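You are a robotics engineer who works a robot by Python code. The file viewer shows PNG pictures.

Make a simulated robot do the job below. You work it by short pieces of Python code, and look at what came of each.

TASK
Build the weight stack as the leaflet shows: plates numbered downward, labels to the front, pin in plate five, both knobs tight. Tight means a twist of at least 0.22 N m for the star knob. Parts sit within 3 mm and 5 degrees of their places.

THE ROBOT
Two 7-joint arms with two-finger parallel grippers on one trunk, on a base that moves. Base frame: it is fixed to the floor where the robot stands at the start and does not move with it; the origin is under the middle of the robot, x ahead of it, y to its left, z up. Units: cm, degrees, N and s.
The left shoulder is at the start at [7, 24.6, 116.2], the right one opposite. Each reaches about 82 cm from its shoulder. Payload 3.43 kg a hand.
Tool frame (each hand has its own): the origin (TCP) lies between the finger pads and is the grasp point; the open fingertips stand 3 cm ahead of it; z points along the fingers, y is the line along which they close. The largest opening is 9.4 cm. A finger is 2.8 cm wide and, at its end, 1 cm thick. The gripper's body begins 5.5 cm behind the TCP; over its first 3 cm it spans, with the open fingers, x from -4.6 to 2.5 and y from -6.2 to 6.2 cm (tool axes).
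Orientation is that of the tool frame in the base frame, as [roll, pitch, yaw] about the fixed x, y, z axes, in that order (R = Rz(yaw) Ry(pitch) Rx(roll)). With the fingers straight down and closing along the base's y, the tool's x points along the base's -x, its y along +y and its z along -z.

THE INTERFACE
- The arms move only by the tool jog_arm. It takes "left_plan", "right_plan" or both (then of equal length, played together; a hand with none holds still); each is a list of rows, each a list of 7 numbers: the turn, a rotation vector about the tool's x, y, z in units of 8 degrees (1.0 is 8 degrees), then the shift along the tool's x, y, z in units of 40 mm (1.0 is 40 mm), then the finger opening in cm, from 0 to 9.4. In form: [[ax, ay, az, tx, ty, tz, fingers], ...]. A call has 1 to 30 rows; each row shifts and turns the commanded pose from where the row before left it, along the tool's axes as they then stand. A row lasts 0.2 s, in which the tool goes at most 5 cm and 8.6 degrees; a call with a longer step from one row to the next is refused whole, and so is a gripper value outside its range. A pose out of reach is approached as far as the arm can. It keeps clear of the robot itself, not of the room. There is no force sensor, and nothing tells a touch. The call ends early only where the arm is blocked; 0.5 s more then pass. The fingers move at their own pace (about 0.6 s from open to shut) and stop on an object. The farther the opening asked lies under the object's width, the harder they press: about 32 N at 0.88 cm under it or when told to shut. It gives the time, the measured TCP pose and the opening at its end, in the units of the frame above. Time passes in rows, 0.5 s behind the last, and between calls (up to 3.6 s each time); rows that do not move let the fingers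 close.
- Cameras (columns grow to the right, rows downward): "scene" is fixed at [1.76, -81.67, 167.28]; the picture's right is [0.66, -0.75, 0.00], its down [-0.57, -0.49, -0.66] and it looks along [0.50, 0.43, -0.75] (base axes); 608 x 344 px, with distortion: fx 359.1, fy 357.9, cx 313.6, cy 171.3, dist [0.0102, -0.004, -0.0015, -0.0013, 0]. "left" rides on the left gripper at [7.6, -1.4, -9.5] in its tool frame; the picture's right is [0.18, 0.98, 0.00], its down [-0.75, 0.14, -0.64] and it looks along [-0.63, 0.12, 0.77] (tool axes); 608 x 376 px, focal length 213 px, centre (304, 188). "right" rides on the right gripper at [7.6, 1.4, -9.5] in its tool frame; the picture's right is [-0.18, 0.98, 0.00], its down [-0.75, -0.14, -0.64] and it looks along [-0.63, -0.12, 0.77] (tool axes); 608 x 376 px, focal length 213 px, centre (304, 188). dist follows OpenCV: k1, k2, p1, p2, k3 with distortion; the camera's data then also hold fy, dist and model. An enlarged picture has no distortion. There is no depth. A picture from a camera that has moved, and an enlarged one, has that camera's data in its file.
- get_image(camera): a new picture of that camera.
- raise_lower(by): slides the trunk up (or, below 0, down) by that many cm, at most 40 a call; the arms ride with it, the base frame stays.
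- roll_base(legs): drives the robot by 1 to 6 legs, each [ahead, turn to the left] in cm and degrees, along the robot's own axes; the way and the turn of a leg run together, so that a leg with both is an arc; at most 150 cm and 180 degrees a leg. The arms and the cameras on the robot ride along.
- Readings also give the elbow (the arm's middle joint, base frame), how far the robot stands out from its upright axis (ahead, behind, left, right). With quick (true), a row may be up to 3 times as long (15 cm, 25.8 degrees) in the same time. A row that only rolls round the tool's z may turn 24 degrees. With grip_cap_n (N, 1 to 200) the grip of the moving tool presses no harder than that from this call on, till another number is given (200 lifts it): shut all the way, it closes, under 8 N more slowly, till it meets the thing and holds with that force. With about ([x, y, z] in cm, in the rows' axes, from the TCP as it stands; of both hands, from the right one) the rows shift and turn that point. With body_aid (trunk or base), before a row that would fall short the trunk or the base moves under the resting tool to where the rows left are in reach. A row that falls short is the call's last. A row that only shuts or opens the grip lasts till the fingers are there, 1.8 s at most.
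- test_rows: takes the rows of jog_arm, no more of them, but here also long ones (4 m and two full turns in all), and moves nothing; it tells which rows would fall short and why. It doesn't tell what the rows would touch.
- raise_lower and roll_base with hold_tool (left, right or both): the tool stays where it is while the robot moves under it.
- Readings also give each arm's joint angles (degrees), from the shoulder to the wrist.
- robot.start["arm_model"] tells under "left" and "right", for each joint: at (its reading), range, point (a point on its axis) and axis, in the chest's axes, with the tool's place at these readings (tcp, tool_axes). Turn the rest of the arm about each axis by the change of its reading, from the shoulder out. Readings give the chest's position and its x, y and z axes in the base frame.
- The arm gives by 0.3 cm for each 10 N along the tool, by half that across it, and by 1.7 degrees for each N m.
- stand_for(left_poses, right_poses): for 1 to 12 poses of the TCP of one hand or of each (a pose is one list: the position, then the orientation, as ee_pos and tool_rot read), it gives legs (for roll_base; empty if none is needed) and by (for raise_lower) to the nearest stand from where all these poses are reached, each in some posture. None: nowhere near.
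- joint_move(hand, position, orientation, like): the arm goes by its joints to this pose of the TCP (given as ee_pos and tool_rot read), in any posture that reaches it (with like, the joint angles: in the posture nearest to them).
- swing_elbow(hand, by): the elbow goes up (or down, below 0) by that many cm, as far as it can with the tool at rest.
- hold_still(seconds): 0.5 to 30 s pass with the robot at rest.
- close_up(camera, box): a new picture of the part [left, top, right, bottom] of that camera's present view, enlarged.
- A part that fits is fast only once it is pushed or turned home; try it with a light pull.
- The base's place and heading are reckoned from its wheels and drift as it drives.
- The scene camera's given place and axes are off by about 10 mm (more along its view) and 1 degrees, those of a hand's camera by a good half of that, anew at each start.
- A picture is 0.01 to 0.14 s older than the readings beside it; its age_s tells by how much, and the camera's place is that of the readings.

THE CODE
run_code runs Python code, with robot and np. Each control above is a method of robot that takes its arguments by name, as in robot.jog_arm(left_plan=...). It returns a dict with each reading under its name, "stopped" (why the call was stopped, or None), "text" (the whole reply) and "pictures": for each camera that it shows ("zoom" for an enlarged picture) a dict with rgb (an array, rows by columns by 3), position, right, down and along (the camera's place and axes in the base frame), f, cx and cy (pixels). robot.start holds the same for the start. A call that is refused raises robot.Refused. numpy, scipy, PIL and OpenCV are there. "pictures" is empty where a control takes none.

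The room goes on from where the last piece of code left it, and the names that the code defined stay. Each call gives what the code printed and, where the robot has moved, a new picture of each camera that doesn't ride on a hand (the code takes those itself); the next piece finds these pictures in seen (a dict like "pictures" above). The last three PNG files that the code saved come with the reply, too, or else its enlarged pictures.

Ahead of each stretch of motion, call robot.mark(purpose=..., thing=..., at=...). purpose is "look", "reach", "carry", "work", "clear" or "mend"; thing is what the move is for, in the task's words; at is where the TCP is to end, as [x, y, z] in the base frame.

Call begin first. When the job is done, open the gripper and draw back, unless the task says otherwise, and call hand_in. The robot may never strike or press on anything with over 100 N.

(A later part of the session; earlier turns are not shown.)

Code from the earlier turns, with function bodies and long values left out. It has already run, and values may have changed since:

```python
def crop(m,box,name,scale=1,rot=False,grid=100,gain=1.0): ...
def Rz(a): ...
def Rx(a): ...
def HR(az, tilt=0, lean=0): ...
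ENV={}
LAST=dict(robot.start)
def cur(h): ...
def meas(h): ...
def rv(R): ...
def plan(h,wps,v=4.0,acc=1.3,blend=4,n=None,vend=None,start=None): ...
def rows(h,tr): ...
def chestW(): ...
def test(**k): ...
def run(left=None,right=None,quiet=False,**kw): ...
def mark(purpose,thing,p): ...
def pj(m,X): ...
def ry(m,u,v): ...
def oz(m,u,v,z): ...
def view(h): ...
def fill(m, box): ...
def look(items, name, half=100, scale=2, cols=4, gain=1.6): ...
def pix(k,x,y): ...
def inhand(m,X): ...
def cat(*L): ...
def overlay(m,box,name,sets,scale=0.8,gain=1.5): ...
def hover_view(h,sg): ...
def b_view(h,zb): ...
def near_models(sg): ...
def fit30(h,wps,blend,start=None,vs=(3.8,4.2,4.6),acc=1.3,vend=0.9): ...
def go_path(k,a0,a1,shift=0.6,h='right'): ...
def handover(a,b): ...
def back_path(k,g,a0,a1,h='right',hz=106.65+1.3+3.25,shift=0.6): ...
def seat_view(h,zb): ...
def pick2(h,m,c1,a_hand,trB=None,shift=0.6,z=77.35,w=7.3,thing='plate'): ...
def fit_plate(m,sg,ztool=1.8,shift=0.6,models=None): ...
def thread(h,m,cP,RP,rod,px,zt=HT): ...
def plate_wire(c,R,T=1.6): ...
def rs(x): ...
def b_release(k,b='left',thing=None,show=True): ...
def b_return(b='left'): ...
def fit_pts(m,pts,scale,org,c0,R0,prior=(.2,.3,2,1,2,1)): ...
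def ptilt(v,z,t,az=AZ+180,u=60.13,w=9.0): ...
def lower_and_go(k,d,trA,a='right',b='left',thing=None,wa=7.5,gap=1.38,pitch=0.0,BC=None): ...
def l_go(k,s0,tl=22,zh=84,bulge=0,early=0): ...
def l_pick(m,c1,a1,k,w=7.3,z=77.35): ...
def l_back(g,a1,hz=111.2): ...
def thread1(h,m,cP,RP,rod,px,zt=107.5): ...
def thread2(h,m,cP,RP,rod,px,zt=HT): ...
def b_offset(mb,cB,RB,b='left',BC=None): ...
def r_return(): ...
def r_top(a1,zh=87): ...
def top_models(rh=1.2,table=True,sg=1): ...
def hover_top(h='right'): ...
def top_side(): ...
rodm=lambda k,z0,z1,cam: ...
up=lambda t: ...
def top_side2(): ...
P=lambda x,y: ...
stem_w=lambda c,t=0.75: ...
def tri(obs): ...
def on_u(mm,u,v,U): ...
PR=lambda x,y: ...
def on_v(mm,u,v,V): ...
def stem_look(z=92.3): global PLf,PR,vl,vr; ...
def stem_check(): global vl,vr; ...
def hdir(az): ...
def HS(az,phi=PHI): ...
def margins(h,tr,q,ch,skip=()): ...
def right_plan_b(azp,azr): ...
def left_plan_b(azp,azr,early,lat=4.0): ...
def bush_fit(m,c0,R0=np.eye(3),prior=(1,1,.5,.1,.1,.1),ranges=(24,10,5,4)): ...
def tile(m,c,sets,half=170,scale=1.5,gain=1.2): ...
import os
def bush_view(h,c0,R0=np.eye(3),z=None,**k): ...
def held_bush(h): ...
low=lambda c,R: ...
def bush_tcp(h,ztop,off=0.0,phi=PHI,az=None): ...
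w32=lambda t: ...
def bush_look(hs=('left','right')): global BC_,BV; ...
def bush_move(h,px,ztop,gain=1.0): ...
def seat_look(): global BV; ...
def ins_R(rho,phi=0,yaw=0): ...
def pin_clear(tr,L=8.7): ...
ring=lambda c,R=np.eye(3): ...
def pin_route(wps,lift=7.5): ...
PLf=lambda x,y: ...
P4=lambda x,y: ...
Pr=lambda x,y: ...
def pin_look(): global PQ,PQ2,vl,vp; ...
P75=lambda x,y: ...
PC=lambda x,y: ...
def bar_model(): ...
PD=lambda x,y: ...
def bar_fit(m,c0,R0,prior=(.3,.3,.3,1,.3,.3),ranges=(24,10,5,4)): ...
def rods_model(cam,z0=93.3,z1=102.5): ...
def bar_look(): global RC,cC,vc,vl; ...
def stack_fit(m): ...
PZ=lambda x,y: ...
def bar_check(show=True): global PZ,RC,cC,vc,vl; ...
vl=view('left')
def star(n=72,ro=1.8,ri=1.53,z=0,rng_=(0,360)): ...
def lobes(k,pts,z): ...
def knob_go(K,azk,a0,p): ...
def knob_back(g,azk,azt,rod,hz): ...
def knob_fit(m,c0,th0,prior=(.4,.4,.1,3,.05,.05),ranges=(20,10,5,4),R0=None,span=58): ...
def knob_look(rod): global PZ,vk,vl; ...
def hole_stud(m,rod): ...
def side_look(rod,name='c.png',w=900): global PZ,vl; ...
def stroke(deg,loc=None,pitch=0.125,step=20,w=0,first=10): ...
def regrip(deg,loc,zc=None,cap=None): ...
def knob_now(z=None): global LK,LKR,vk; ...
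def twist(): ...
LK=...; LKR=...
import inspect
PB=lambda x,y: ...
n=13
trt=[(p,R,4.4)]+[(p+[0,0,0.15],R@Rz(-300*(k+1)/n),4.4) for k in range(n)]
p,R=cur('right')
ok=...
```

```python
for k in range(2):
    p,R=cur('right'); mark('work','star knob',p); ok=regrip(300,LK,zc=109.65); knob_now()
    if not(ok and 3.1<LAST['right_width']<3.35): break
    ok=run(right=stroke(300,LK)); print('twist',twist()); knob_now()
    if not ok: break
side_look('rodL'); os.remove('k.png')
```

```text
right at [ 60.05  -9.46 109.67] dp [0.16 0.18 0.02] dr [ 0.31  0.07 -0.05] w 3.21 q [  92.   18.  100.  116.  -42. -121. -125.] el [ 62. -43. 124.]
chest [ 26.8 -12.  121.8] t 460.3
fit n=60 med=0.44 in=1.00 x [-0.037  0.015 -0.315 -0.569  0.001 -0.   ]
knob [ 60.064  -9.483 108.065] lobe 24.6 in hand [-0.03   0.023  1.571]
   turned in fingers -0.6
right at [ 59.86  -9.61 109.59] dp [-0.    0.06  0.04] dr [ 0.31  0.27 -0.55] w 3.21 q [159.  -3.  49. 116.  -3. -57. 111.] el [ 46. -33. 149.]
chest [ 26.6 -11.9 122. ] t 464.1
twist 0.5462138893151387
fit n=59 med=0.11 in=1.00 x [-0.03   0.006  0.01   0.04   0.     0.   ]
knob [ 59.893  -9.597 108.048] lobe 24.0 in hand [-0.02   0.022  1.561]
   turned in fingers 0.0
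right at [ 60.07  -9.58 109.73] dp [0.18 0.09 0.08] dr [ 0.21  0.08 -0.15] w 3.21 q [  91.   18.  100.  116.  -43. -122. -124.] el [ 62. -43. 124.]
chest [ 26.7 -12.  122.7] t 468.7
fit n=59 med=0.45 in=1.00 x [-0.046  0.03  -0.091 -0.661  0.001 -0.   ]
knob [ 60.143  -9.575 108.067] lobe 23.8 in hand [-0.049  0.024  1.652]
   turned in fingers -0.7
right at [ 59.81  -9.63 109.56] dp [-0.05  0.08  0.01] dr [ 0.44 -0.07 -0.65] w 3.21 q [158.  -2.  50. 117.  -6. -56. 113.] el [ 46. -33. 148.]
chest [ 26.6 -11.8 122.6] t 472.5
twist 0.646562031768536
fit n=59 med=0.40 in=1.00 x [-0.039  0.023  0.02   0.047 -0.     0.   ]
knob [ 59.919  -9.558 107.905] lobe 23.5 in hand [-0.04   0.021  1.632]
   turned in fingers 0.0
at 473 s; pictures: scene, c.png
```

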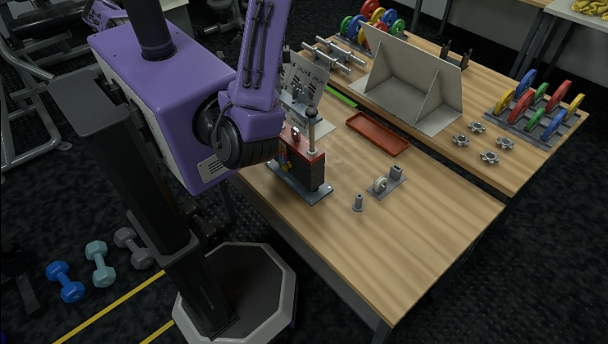

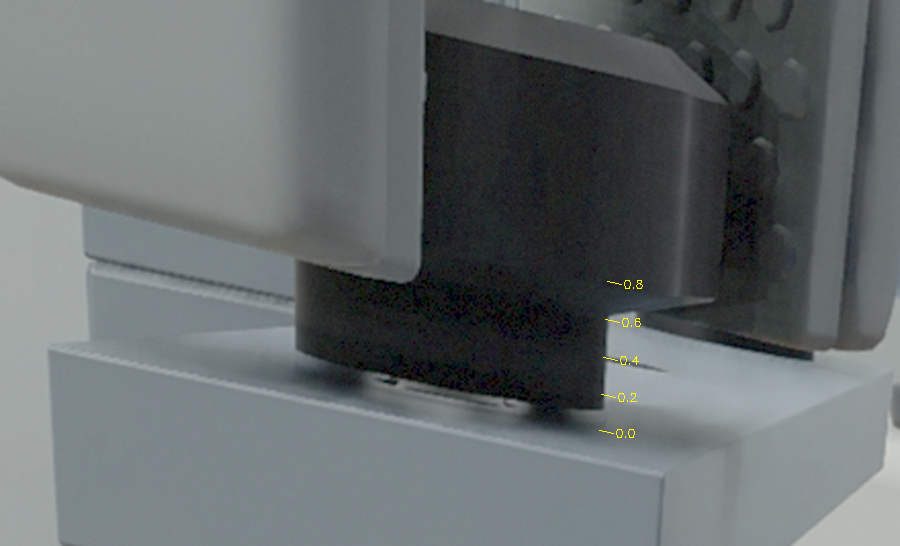

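```python
p,R=cur('right'); mark('work','star knob',p); ok=regrip(300,LK,zc=109.6,cap=20); knob_now(); print('twist0',twist())
if ok and 3.1<LAST['right_width']<3.45:
    ok=run(right=stroke(220,LK)); print('twist',twist()); knob_now()
side_look('rodL'); os.remove('k.png')
```

```text
right at [ 60.06  -9.57 109.58] dp [ 0.15  0.14 -0.02] dr [ 0.23  0.28 -0.25] w 3.23 q [  91.   18.  100.  117.  -43. -121. -124.] el [ 62. -43. 124.]
chest [ 26.7 -11.9 122.3] t 477.1
fit n=59 med=0.38 in=1.00 x [ 0.032 -0.099 -0.047 -0.616  0.    -0.   ]
knob [ 60.064  -9.477 107.894] lobe 23.2 in hand [0.101 0.024 1.678]
   turned in fingers -0.6
twist0 0.24534276897278168
right at [ 59.96  -9.71 109.57] dp [-0.06 -0.15  0.05] dr [ 0.21 -0.07 -0.35] w 3.23 q [139.  10.  62. 116. -28. -70.  56.] el [ 54. -39. 144.]
chest [ 26.8 -12.  122.6] t 480.1
twist 0.34569220720053034
fit n=59 med=0.44 in=0.97 x [ 0.04  -0.101  0.01   0.067 -0.     0.   ]
knob [ 59.792  -9.752 107.872] lobe 43.3 in hand [0.107 0.019 1.668]
   turned in fingers 0.1
at 480 s; pictures: scene, c.png
```

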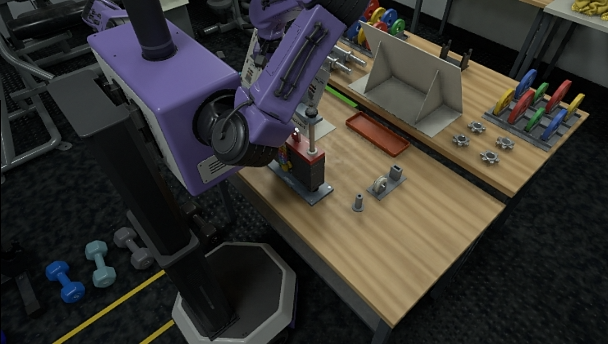

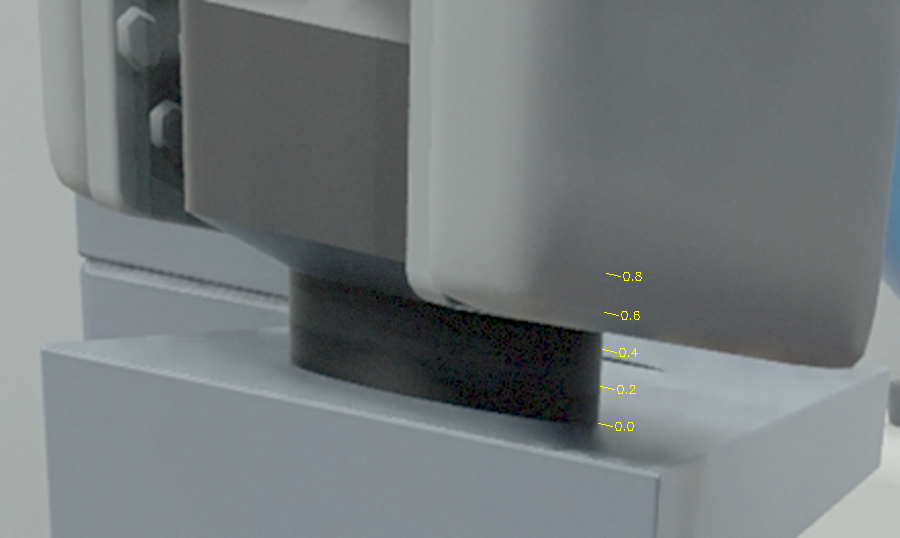

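```python
mark('work','star knob',cur('right')[0]); tot=220
for k in range(4):
    ok=run(right=stroke(24,LK,first=12),quiet=True); tot+=24; tw=twist(); d=knob_now(); print(tot,'twist %.2f'%tw,'w',LAST['right_width'],'J7',LAST['right_joint angles'][-1])
    if not ok or tw<=-0.7 or abs(d)>2: break
side_look('rodL'); os.remove('k.png')
```

```text
fit n=58 med=0.46 in=0.97 x [ 0.036 -0.103 -0.001  0.033  0.001 -0.001]
knob [ 59.86   -9.658 107.856] lobe 19.5 in hand [0.107 0.024 1.669]
   turned in fingers 0.0
244 twist 0.05 w 3.23 J7 73.7
fit n=58 med=0.40 in=0.95 x [ 0.038 -0.104 -0.003  0.105  0.    -0.   ]
knob [ 59.903  -9.646 107.812] lobe 55.5 in hand [0.108 0.022 1.672]
   turned in fingers 0.1
268 twist 0.15 w 3.23 J7 90.6
fit n=58 med=0.15 in=1.00 x [ 0.124 -0.237 -0.001  5.596 -0.     0.   ]
knob [ 59.947  -9.564 107.807] lobe 37.4 in hand [0.267 0.018 1.672]
   turned in fingers 5.6
292 twist -0.25 w 3.24 J7 107.0
at 483 s; pictures: scene, c.png
```

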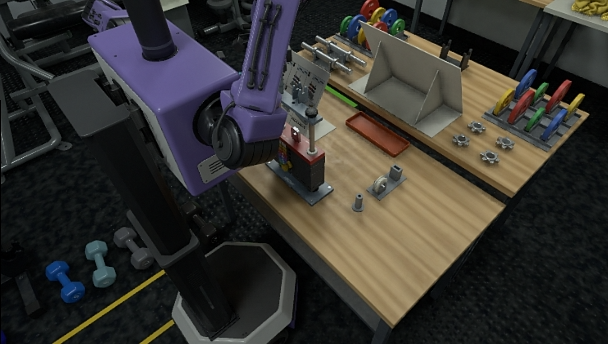

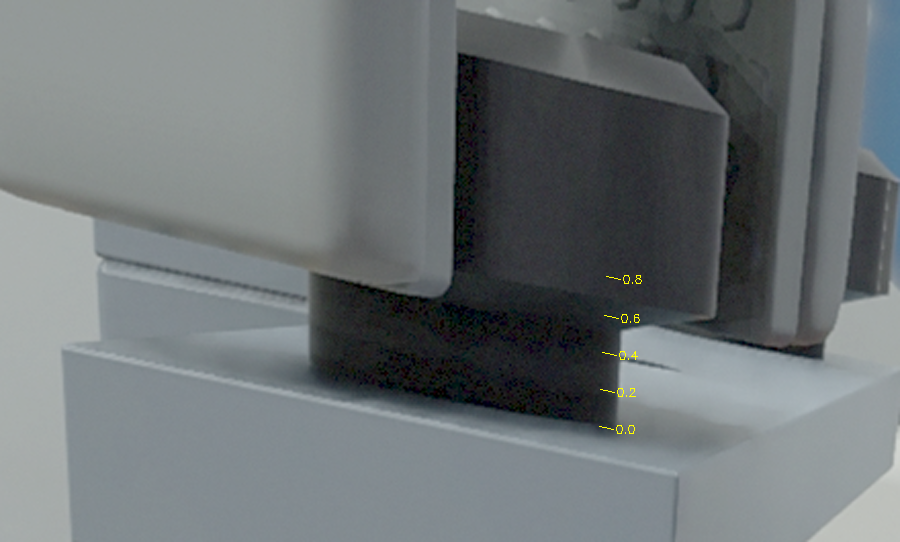

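```python
q0=np.array(LAST['right_joint angles']); t0=twist(); m0=meas('right'); p,R=cur('right'); mark('clear','star knob',p)
run(right=[(p,R,4.8)],grip_cap_n=200); print('twist',t0,'->',twist(),np.array(LAST['right_joint angles'])-q0, meas('right')[0]-m0[0]); knob_now(); os.remove('k.png')
sc=view('scene'); look([(sc,'pulley',np.array([75,-39.7,78]),0)],'s.png',half=110,scale=4,gain=1.3)
```

```text
right at [ 60.32  -9.7  109.57] dp [ 0.31 -0.01  0.07] dr [0.27 0.09 0.05] w 4.85 q [156.  -1.  51. 116.  -9. -58. 107.] el [ 47. -34. 148.]
chest [ 26.7 -11.9 122.6] t 483.9
twist -0.2539579654051715 -> -0.05378364510354043 [ 0.1 -0.1 -0.1 -0.1  0.2  0.1  0.1] [0.15  0.098 0.12 ]
fit n=44 med=0.58 in=0.82 x [ 0.016  0.996 -1.686  0.662  0.    -0.001]
knob [ 60.807 -10.464 106.198] lobe 37.7 in hand [-0.884 -0.454  3.36 ]
   turned in fingers 0.7
at 484 s; pictures: scene, s.png
```

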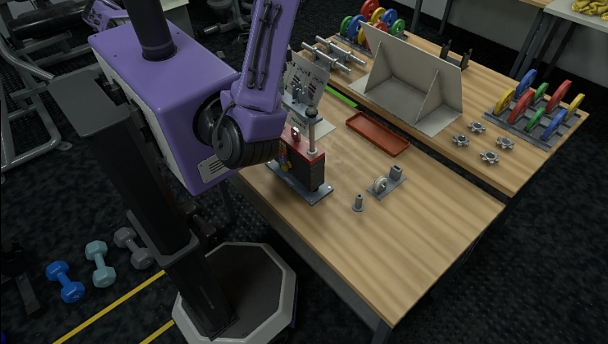

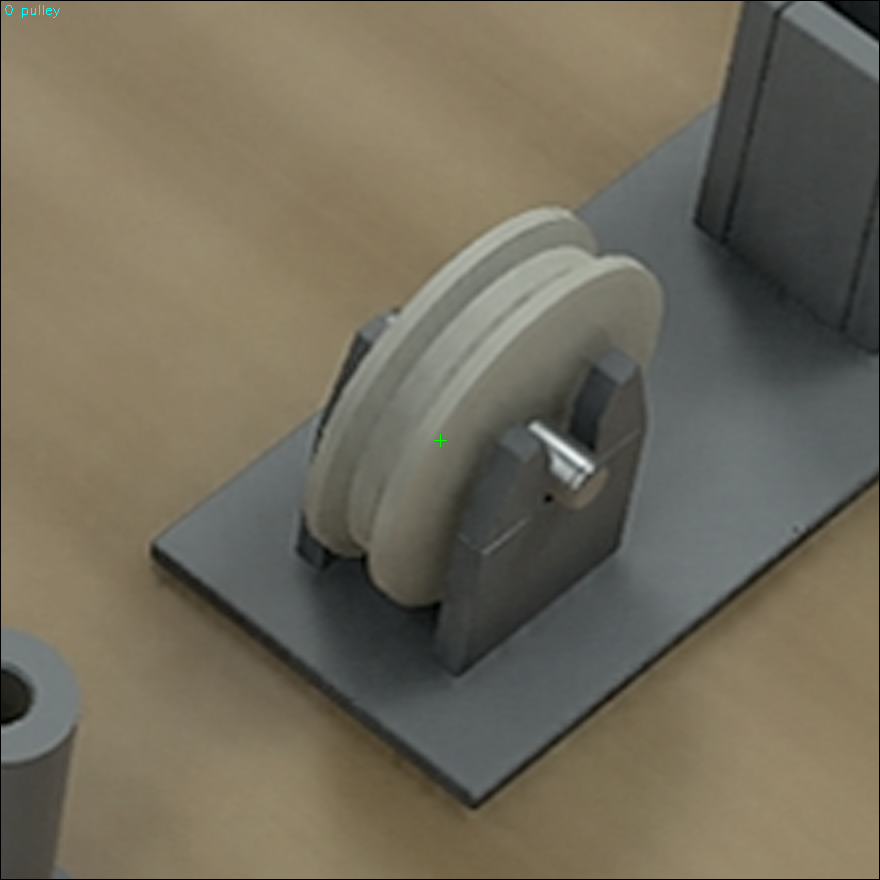

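```python
vk=view('right'); p,R=vk['T']
c,th,Rn=knob_fit(vk,np.r_[60.07,-9.6,107.85],0,prior=(.2,.2,.03,3,.02,.02),R0=R@LKR,ranges=(22,12,6,4)); print(c,inhand(vk,c), rv((R@LKR).T@Rn))
```

```text
fit n=60 med=0.40 in=1.00 x [ 0.121 -0.09  -0.022 -0.373 -0.    -0.   ]
knob [ 59.92   -9.603 107.829] lobe 37.4 in hand [ 0.306 -0.082  1.737]
[ 59.92   -9.603 107.829] [ 0.306 -0.082  1.737] [-0.    -0.    -0.373]
at 484 s; pictures: k.png
```

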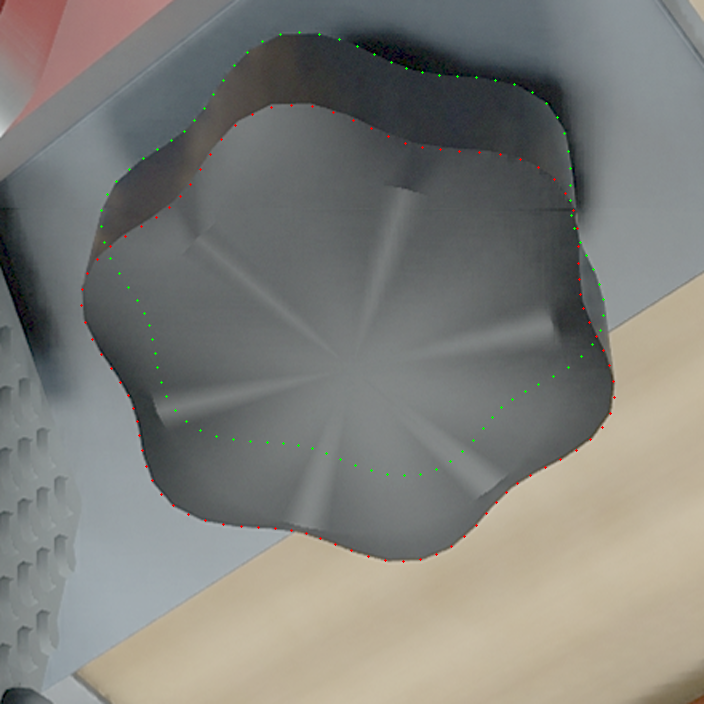

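```python
LK=inhand(vk,c); LKR=vk['T'][1].T@Rn
p,R=cur('right'); p2=p+R@np.array([0.25,-0.09,0]); R2=R@Rz(-5.3); mark('work','star knob',p2)
run(right=[(p2,R2,3.9),(p2,R2,0)],grip_cap_n=28); LK=np.array([0.05,0.02,1.72]); LKR=Rz(5.3)@LKR
knob_now(); tA=twist(); qA=np.array(LAST['right_joint angles']); print('twist before',tA)
run(right=stroke(14,LK,first=7)); tB=twist(); d=knob_now(); print('twist after',tB,np.array(LAST['right_joint angles'])-qA,LAST['right_width'])
```

```text
right at [ 59.91  -9.61 109.48] dp [ 0.16  0.05 -0.02] dr [ 0.35  0.07 -0.35] w 3.2 q [155.   0.  52. 117. -10. -58. 104.] el [ 48. -34. 148.]
chest [ 26.7 -11.9 122.6] t 484.8
fit n=59 med=0.47 in=1.00 x [-0.031  0.008 -0.015  0.234 -0.     0.   ]
knob [ 59.928  -9.505 107.801] lobe 37.4 in hand [-0.023  0.022  1.735]
   turned in fingers 0.2
twist before 0.34638963652157323
right at [ 59.92  -9.57 109.48] dp [ 0.17  0.07 -0.01] dr [ 0.3  -0.09  0.55] w 3.2 q [158.  -2.  50. 117.  -5. -56. 112.] el [ 47. -33. 149.]
chest [ 26.7 -11.9 122.6] t 485.8
fit n=59 med=0.44 in=1.00 x [-0.031  0.009 -0.     0.183  0.     0.   ]
knob [ 59.956  -9.47  107.807] lobe 24.5 in hand [-0.024  0.022  1.736]
   turned in fingers 0.2
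twist after -0.553869614839887 [ 3.1 -2.6 -1.9  0.   5.   1.7  8.3] 3.2
at 486 s; pictures: scene, k.png
```

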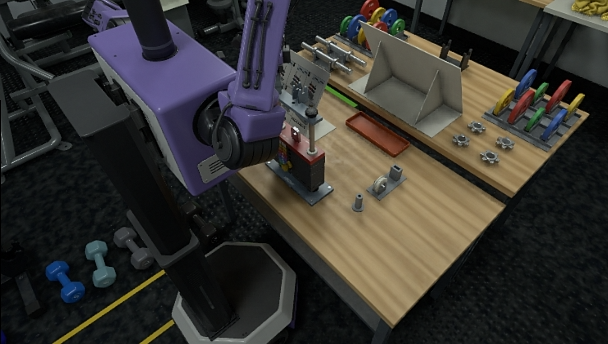

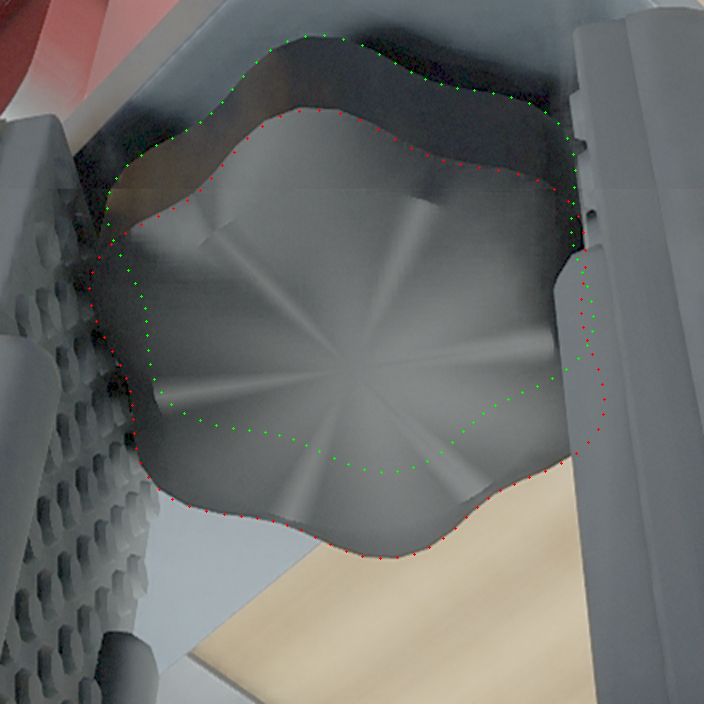

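```python
p,R=cur('right'); azn=np.degrees(np.arctan2(R[1,0],R[0,0])); print(azn, HR(180), ENV.keys() if hasattr(ENV,'keys') else ENV)
az0=144.3; print(rv(HR(az0).T@R))
PP=np.array([75.0,-39.7,86.2])
W=[(p+[0,0,4.5],R,4.8),(np.r_[62,-13,117.5],HR(152),4.4),(np.r_[67,-24,116],HR(165),3.8),(np.r_[72,-36,102],HR(177),3.6),(PP+[0,0,4],HR(180),3.6),(PP,HR(180),3.6)]
trp=plan('right',W,start=(p,R,4.8),v=4.2,vend=0.8,blend=3)
q=margins('right',trp,LAST['right_joint angles'],chestW(),('rodL','knobs','pulley'))
test(right=[(p,R,4.8)]+trp); print(len(trp))
```

```text
144.29999999999987 [[-1.  0.  0.]
 [ 0.  1.  0.]
 [ 0.  0. -1.]] dict_keys(['rodR', 'rodL', 'leaf', 'stem', 'pin', 'pulley', 'gusset', 'stack', 'knobs', 'tube', 'bar'])
[0. 0. 0.]
right rows 18 err 0.00 lim 8 q [115.  36.  25. 100. -59. -46.  55.] el [ 57. -53. 130.] [(1.36, 'bar', 'fing', 0), (5.48, 'bar', 'body', 0), (7.11, 'rodR', 'fing', 7), (7.54, 'bar', 'cam', 11)]
   margins [  8.  20.  96.  24. 105.  88.  59.] err 0.01
every row is in reach
18
at 486 s; pictures: scene
```

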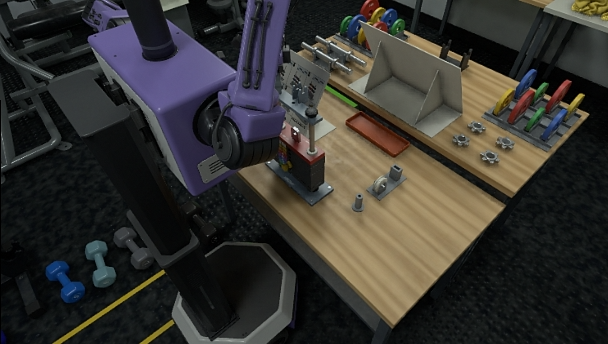

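```python
mark('clear','star knob',p+[0,0,4.5]); run(right=[(p,R,4.8)],grip_cap_n=200); print('twist after release',twist())
mark('reach','pulley',PP); ok=run(right=trp)
vp=view('right'); u,v=pj(vp,np.array([75,-39.7,78.5])); print(u,v); fill(vp,[u-400,v-400,u+400,v+400]); crop(vp,[u-400,v-400,u+400,v+400],'b.png',1.3,gain=1.2,grid=0); PB=lambda x,y,u=u,v=v:(int(u-400)+x/1.3,int(v-400)+y/1.3)
os.path.exists('k.png') and os.remove('k.png')
sc=view('scene'); look([(sc,'pulley',np.array([75,-39.7,80]),0)],'s.png',half=110,scale=4,gain=1.3)
```

```text
right at [ 59.93  -9.56 109.47] dp [ 0.17  0.08 -0.02] dr [ 0.36 -0.01 -0.05] w 4.84 q [158.  -3.  50. 117.  -5. -56. 112.] el [ 46. -33. 149.]
chest [ 26.7 -11.9 122.6] t 486.3
twist after release 0.04639062652745045
right at [ 75.16 -39.74  86.13] dp [ 0.16 -0.04 -0.07] dr [ 0.2   0.3  -0.05] w 3.68 q [112.  40.  30.  99. -62. -51.  57.] el [ 56. -54. 128.]
chest [ 26.7 -11.9 122.6] t 490.4
1802.765212190246 740.3845577531464
at 490 s; pictures: scene, b.png, s.png
```

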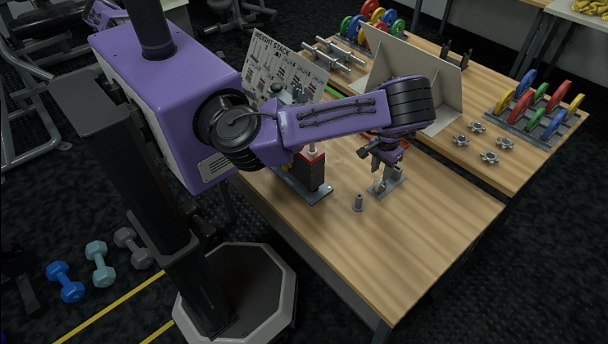

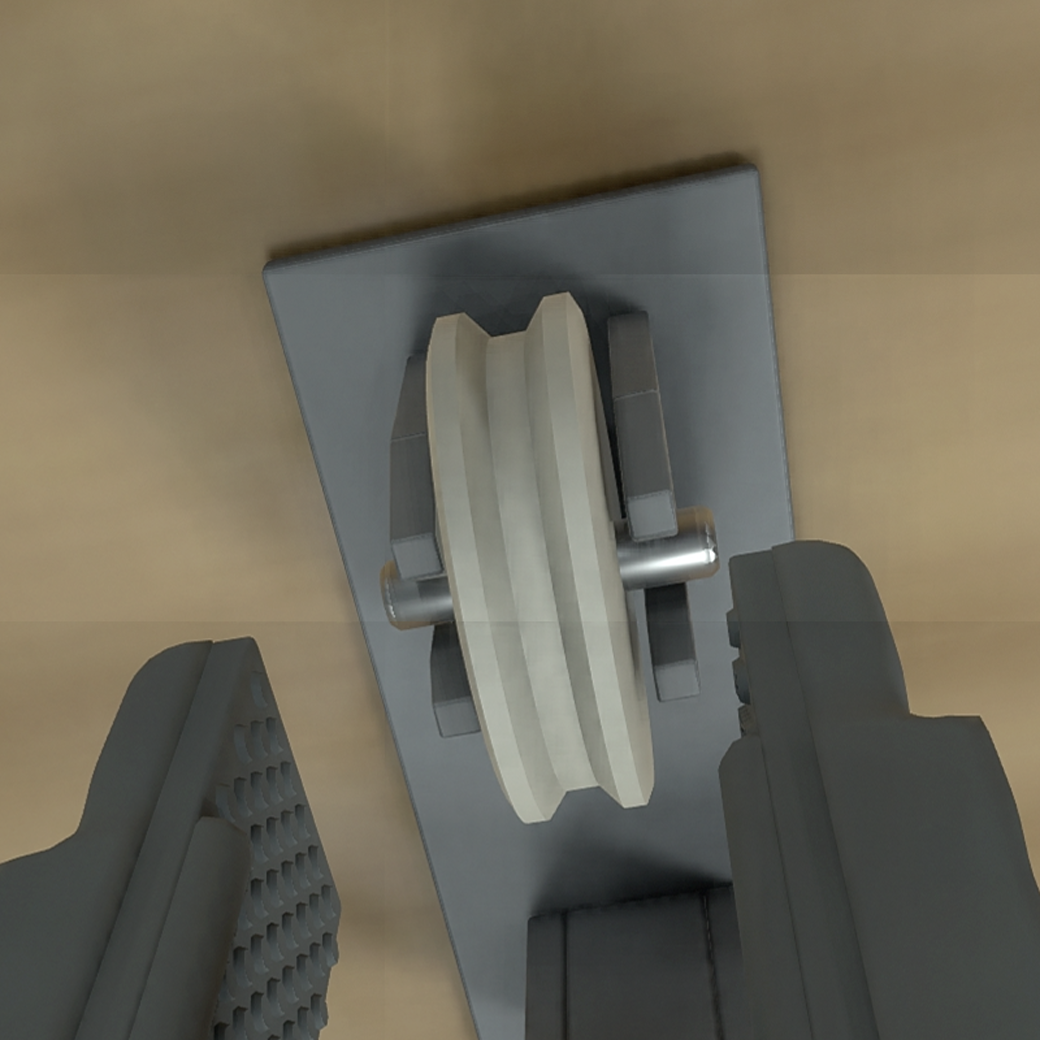

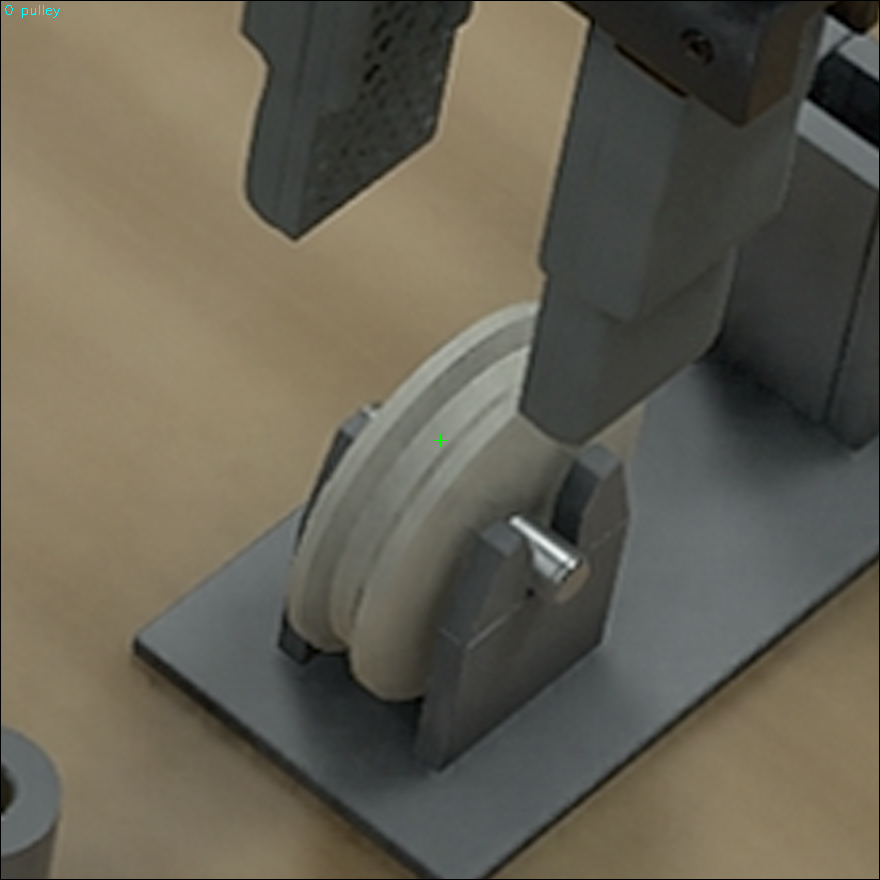

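```python
B=lambda x,y:(vp,*PB(x,y))
for n,a,b in [('plate corner',(758,167),(135,645)),('near front prong',(417,556),(502,537)),('near back prong',(457,718),(600,463)),('far front prong',(652,513),(355,420)),('axle near end',(388,597),(571,585)),('near front shoulder',(391,441),(457,645))]:
    print(n,tri([B(*a),pix(0,*b)]))
for n,xy,z in [('plate c1',(265,268),74.45),('plate c2',(758,167),74.45),('nf',(417,556),79.3),('nb',(457,718),79.3),('ff',(652,513),79.3),('fb',(677,680),79.3),('ax n',(385,597),78),('ax f',(717,540),78)]:
    print(n,oz(vp,*PB(*xy),z))
# fingertip reference in the scene picture
pm,Rm=meas('right')
for lab,X,xy in [('far finger inner front tip',pm+Rm@[1.4,1.84,3],(297,240)),('far finger inner back tip',pm+Rm@[-1.4,1.84,3],(435,138))]:
    print(lab,(pj(sc,X)-np.array(pix(0,*xy)[1:]))*4)
```

```text
plate corner (array([ 73.077, -36.665,  74.392]), [0.08, 0.08])
near front prong (array([ 75.087, -40.835,  78.884]), [0.06, 0.06])
near back prong (array([ 77.082, -40.838,  78.802]), [0.06, 0.06])
far front prong (array([ 74.897, -38.341,  79.255]), [0.05, 0.05])
axle near end (array([ 76.01 , -41.468,  77.683]), [0.05, 0.05])
near front shoulder (array([ 74.311, -41.03 ,  77.446]), [0.01, 0.01])
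plate c1 [ 73.058 -42.497  74.45 ]
plate c2 [ 73.009 -36.616  74.45 ]
nf [ 74.853 -40.74   79.3  ]
nb [ 76.749 -40.736  79.3  ]
ff [ 74.828 -38.315  79.3  ]
fb [ 76.716 -38.31   79.3  ]
ax n [ 75.81  -41.419  78.   ]
ax f [ 75.804 -37.676  78.   ]
far finger inner front tip [ 4.582 16.267]
far finger inner back tip [10.179 11.497]
at 490 s; pictures: none, as the robot has not moved
```

```python
cam=ry(vp,*PB(500,500))[0]; print('cam',cam)
def ang(xy): d=ry(vp,*PB(*xy))[1]; return np.degrees(np.arctan2(d[0],-d[2]))
a1=np.mean([ang((450,315)),ang((556,293))]); a2=np.mean([ang((537,822)),ang((636,806))]); print(a1,a2,(a1+a2)/2,ang((385,597)),ang((717,540)))
for z in (77.5,77.6,77.7,78.0):
    D=(cam[2]-z)/np.cos(np.radians((a1+a2)/2)); print(z,'u',cam[0]+D*np.sin(np.radians((a1+a2)/2)),'r',D*np.sin(np.radians((a2-a1)/2)))
def wheel(y,r,a0,a1,n=16):
    t=np.radians(np.linspace(a0,a1,n)); return np.c_[r*np.sin(t),0*t+y,r*np.cos(t)],np.c_[np.cos(t),0*t,-np.sin(t)]
c0=np.array([75.97,-39.58,77.65]); L=[(wheel(y,2.8,-100,50,40)[0]+c0,col) for y,col in ((-0.8,(255,0,0)),(0.8,(255,0,0)),(-0.5,(0,255,0)),(0.5,(0,255,0)))]
overlay(vp,[1400,340,2200,1140],'b.png',L,1.3); os.remove('s.png')
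```

```text
cam [ 68.051 -38.076  95.427]
15.739392277132284 32.22206635243221 23.980729314782245 24.001109568459924 23.98290245484065
77.5 u 76.0253752532081 r 2.81246178405717
77.6 u 75.98089267949416 r 2.796773288998897
77.7 u 75.93641010578023 r 2.7810847939406225
78.0 u 75.80296238463843 r 2.7340193087658013
at 490 s; pictures: b.png
```

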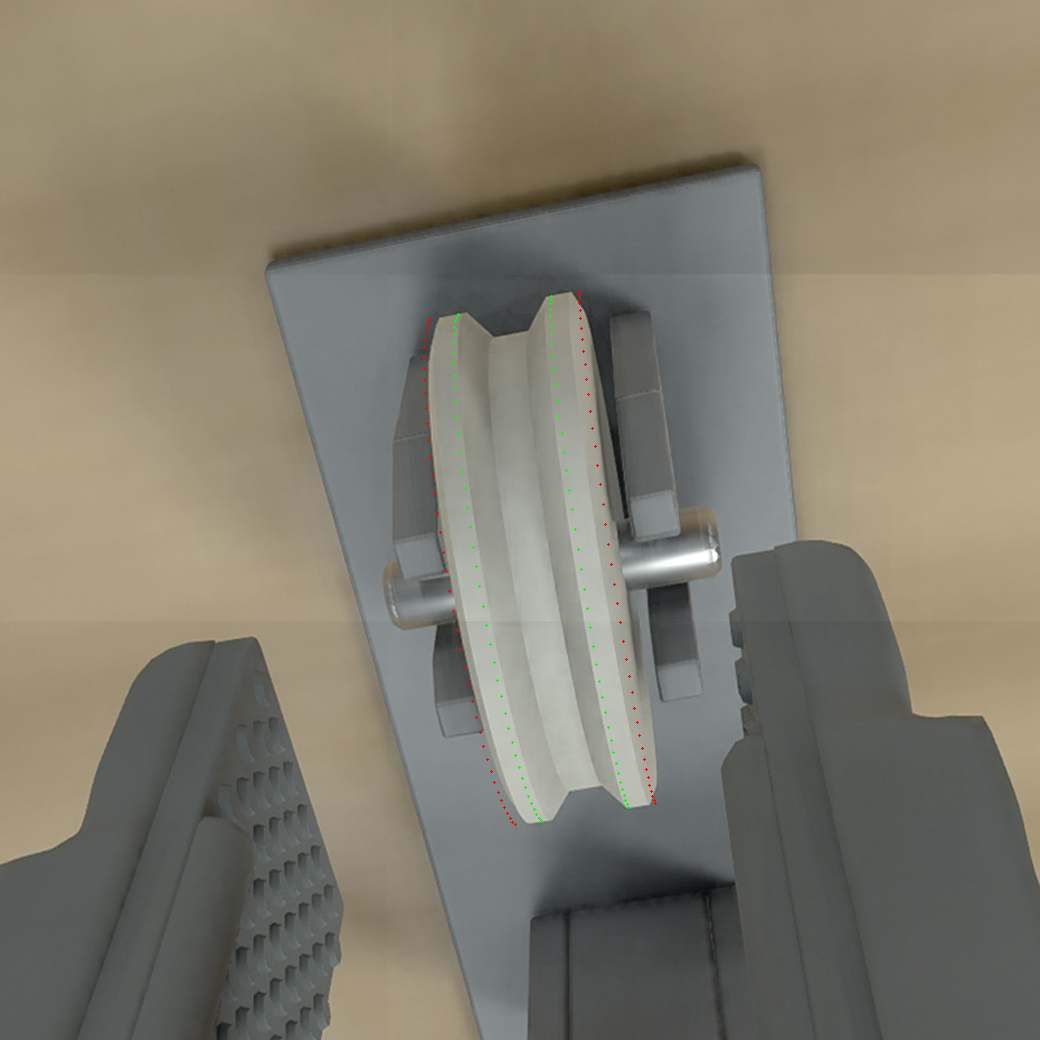

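```python
G=np.array([75.9,-39.55,82.38]); mark('reach','pulley',G)
run(right=plan('right',[(G+[0,0,1.5],HR(180),3.0),(G,HR(180),2.8)],v=1.6,vend=0.4,blend=1.5))
def wheel_model(r=2.8):
    return cat(*[wheel(y,r,-95,40,16) for y in (-0.7,-0.43,0.43,0.7)])
def pul_look(c0,name='b.png',hw=450):
    global vp,PB
    vp=view('right'); u,v=pj(vp,c0); x0,y0=int(u-hw),int(v-hw+100); fill(vp,[x0,y0,x0+2*hw,y0+2*hw]); s=1000/(2*hw); crop(vp,[x0,y0,x0+2*hw,y0+2*hw],name,s,gain=1.3,grid=0); PB=lambda x,y:(x0+x/s,y0+y/s)
pul_look(np.array([75.98,-39.57,77.6]))
sc=view('scene'); look([(sc,'pulley',np.array([76,-39.6,79]),0)],'s.png',half=80,scale=5,gain=1.3)
```

```text
right at [ 76.08 -39.5   82.15] dp [ 0.18  0.05 -0.23] dr [ 0.7  -0.   -0.15] w 2.79 q [103.  38.  33.  92. -64. -48.  55.] el [ 58. -53. 126.]
chest [ 26.7 -12.  122.9] t 492.0
at 492 s; pictures: scene, b.png, s.png
```

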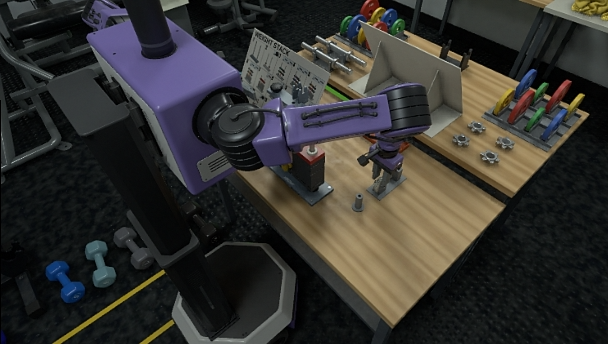

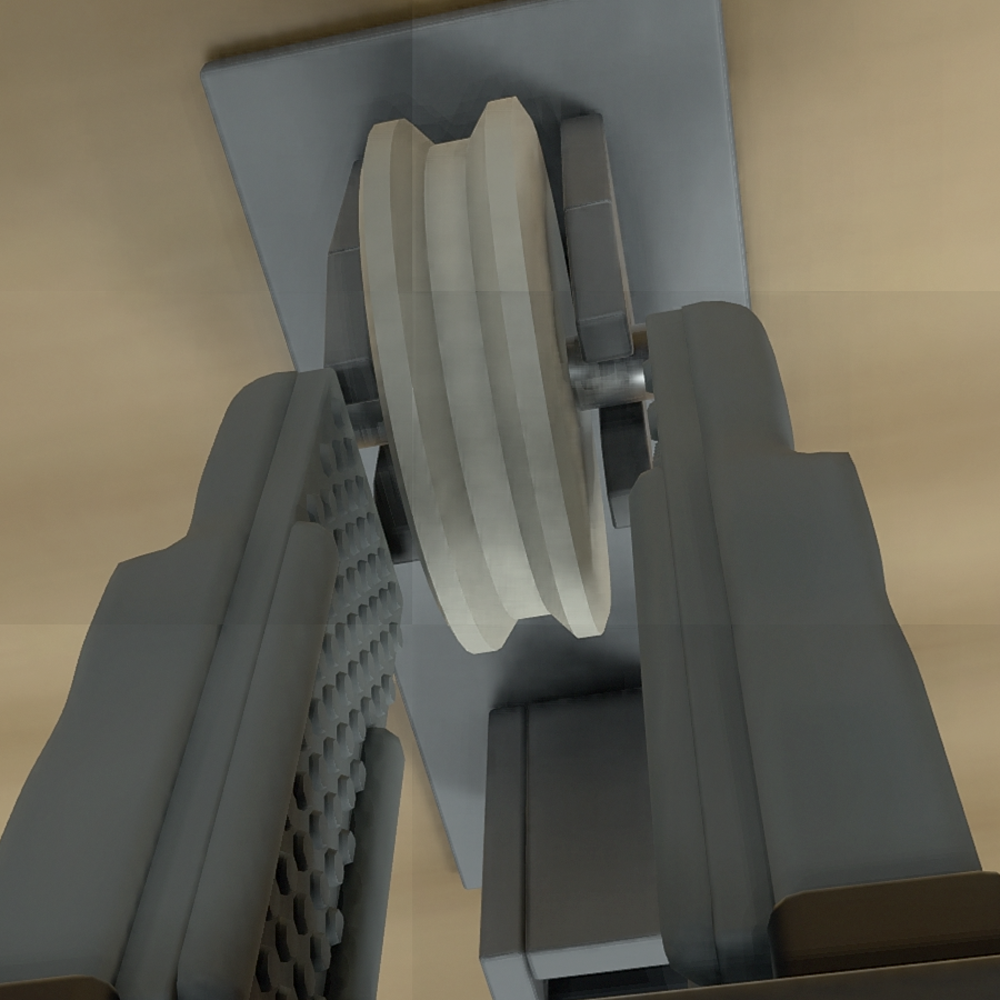

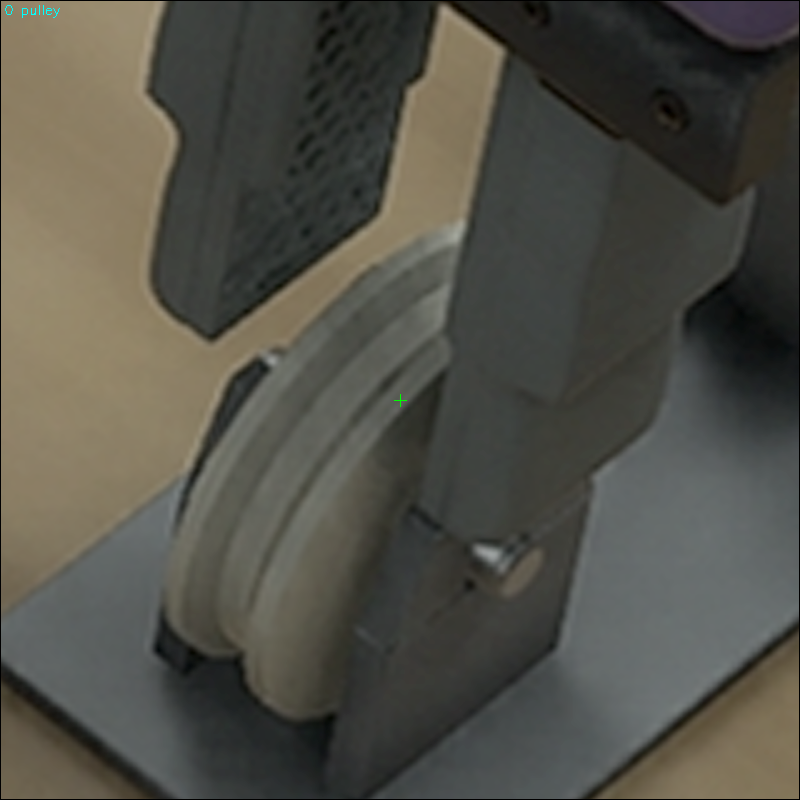

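```python
B=lambda x,y:(vp,*PB(x,y))
cam=ry(vp,*PB(500,500))[0]
a1=np.mean([ang((390,120)),ang((503,97))]); a2=np.mean([ang((486,653)),ang((589,637))]); D=2.8/np.sin(np.radians((a2-a1)/2)); am=np.radians((a1+a2)/2)
cw=np.array([cam[0]+D*np.sin(am),-39.57,cam[2]-D*np.cos(am)]); 
vv=[oz(vp,*PB(*xy),cw[2]-2.8*np.sin(np.radians(a1)))[1] for xy in [(390,120),(503,97)]]+[oz(vp,*PB(*xy),cw[2]+2.8*np.sin(np.radians(a2)))[1] for xy in [(486,653),(589,637)]]; print(vv); cw[1]=np.mean(vv)
print('wheel',cw,'in hand',inhand(vp,cw))
print('far finger tip',tri([B(648,315),pix(0,212,340)]),' far prong corner',tri([B(627,312),pix(0,232,372)]), 'axle end',pj(sc,cw+[0,-1.9,0])-np.array(pix(0,520,572)[1:]))
for xy,y in [((648,315),1.4),((330,369),-1.4)]:
    X=on_v(vp,*PB(*xy),vp['T'][0][1]+y); print(inhand(vp,X))
for xy in [(648,315),(330,369)]:
    print([inhand(vp,oz(vp,*PB(*xy),vp['T'][0][2]-z)) for z in (2.6,3.0)])
```

```text
[np.float64(-40.16278806489213), np.float64(-39.00617435078946), np.float64(-40.14646755293371), np.float64(-39.010877725904756)]
wheel [ 75.952 -39.582  77.597] in hand [ 0.074 -0.209  4.57 ]
far finger tip (array([ 74.618, -37.94 ,  79.57 ]), [0.1, 0.1])  far prong corner (array([ 74.803, -38.131,  79.05 ]), [0.11, 0.11]) axle end [-1.502  2.796]
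[  57.79     2.895 -117.938]
[ 1.507 -1.436  2.62 ]
[array([1.514, 1.499, 2.625]), array([1.328, 1.494, 3.024])]
[array([ 1.523, -1.427,  2.586]), array([ 1.337, -1.529,  2.985])]
at 492 s; pictures: none, as the robot has not moved
```

```python
p,R=cur('right'); p2=p+[0,-0.2,-0.05]; R2=Rx(-0.4)@R; mark('reach','pulley',p2)
run(right=[(p2,R2,2.4),(p2,R2,0)])
pul_look(cw); os.path.exists('s.png') and os.remove('s.png')
```

```text
right at [ 76.11 -39.58  82.24] dp [ 0.21  0.17 -0.09] dr [ 0.3  -0.2  -0.25] w 1.51 q [103.  37.  32.  92. -64. -48.  56.] el [ 58. -53. 126.]
chest [ 26.7 -11.9 122.9] t 492.9
at 493 s; pictures: scene, b.png
```

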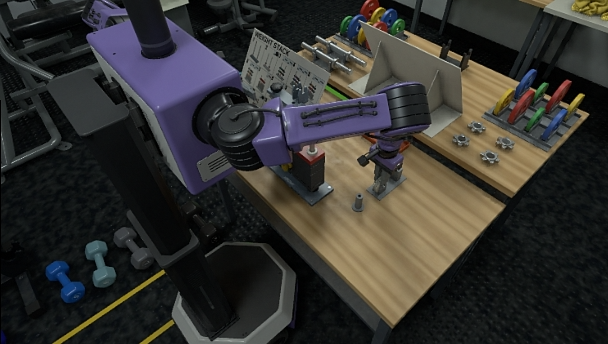

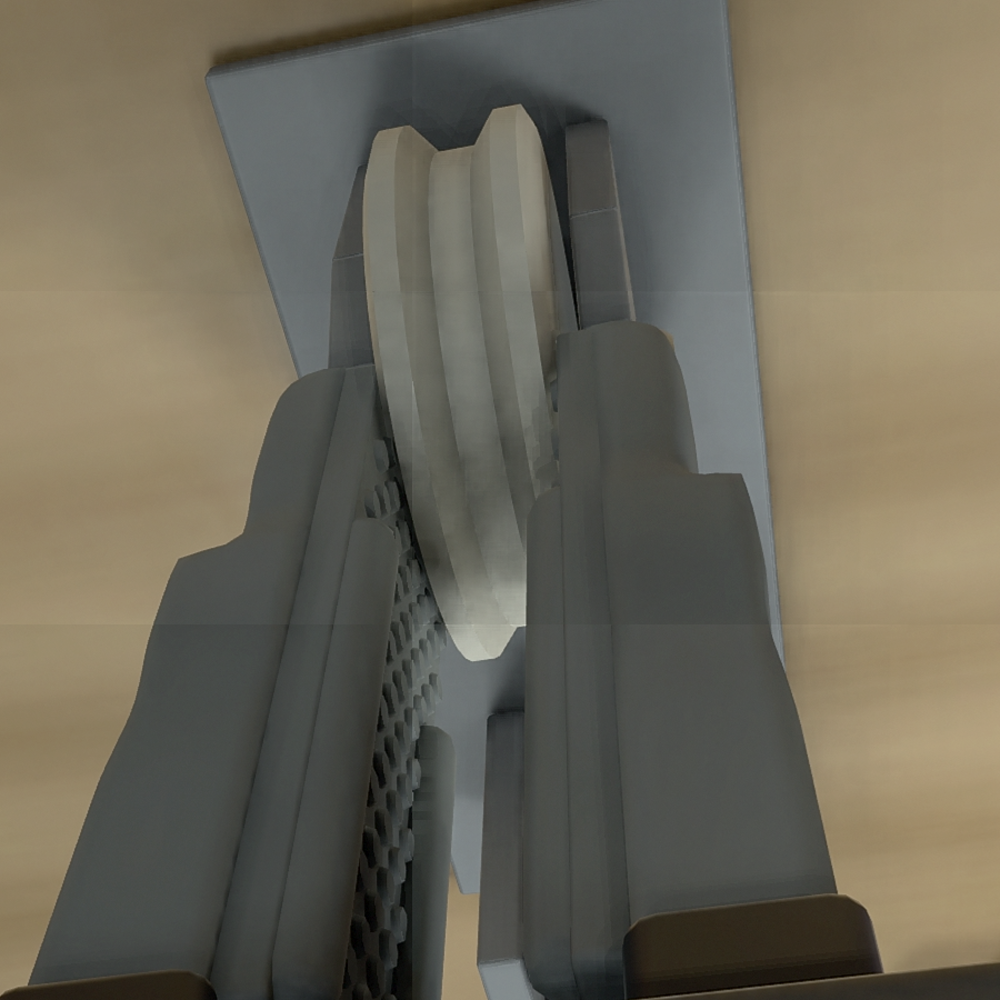

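```python
p,R=cur('right'); Rt=HR(180.27); H=np.array([62.5,-17.2,118.4])
W=[(p+[0,0,5.5],R,0),(np.r_[73,-35,103],Rt),(np.r_[68.5,-24,118.5],Rt),(H+[0.6,-0.6,2.0],Rt),(H,Rt)]
trc=plan('right',W,v=4.2,acc=1.0,vend=0.5,blend=2.5)
q=margins('right',trc,LAST['right_joint angles'],chestW(),('pulley',)); 
C=np.array([t[0]+t[1]@[0.07,0,4.57] for t in trc]); print(C[:5].round(2),len(trc))
for n in ('rodR','bar','stack','tube','stem'):
    X,r=ENV[n]; print(n,min(np.linalg.norm(X-c,axis=1).min()-r-2.9 for c in C).round(2))
print(robot.test_rows(right_plan=rows('right',trc))['text'])
```

```text
right rows 19 err 0.00 lim 14 q [155.  22.  54. 118. -13. -81.  87.] el [ 47. -45. 147.] [(5.0, 'bar', 'fing', 18), (5.84, 'stem', 'fing', 0), (7.16, 'tube', 'fing', 0), (7.42, 'bar', 'cam', 5)]
   margins [ 14.  45.  93.  26. 100.  77.  85.] err 0.01
[[ 75.83 -39.78  78.41]
 [ 75.83 -39.78  79.99]
 [ 75.77 -39.69  82.49]
 [ 75.34 -38.98  85.81]
 [ 74.64 -37.83  89.46]] 19
rodR 6.79
bar 0.84
stack 11.05
tube 5.52
stem 4.54
every row is in reach
at 493 s; pictures: scene
```

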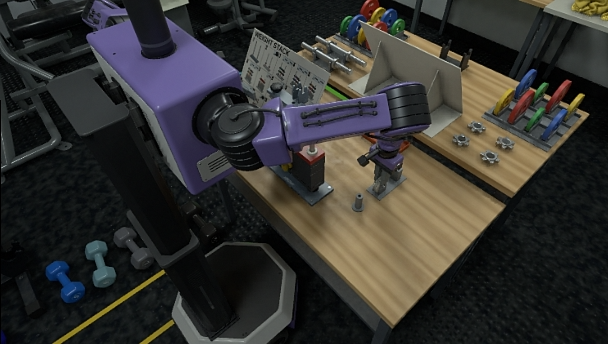

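```python
mark('carry','pulley',H); ok=run(right=trc)
def top_look():
    global vl,PZ
    p,R=meas('right'); pul_look(p+R@[0.07,0,4.57]+[0,0,-0.5])
    vl=view('left'); u,v=pj(vl,np.array([62.55,-17.15,110.5])); print(u,v); x0,y0=int(u-260),max(int(v-300),0); fill(vl,[x0,y0,x0+520,y0+520]); s=1.9; crop(vl,[x0,y0,x0+520,y0+520],'c.png',s,gain=1.5,grid=0); PZ=lambda x,y:(x0+x/s,y0+y/s)
top_look()
```

```text
right at [ 62.38 -17.38 118.46] dp [-0.12 -0.18  0.06] dr [ 0.4   0.1  -0.02] w 1.51 q [156.  23.  54. 118. -11. -82.  87.] el [ 47. -46. 147.]
chest [ 26.8 -11.9 122.2] t 497.2
1471.7082838587417 -204.4766384938041
at 497 s; pictures: scene, b.png, c.png
```

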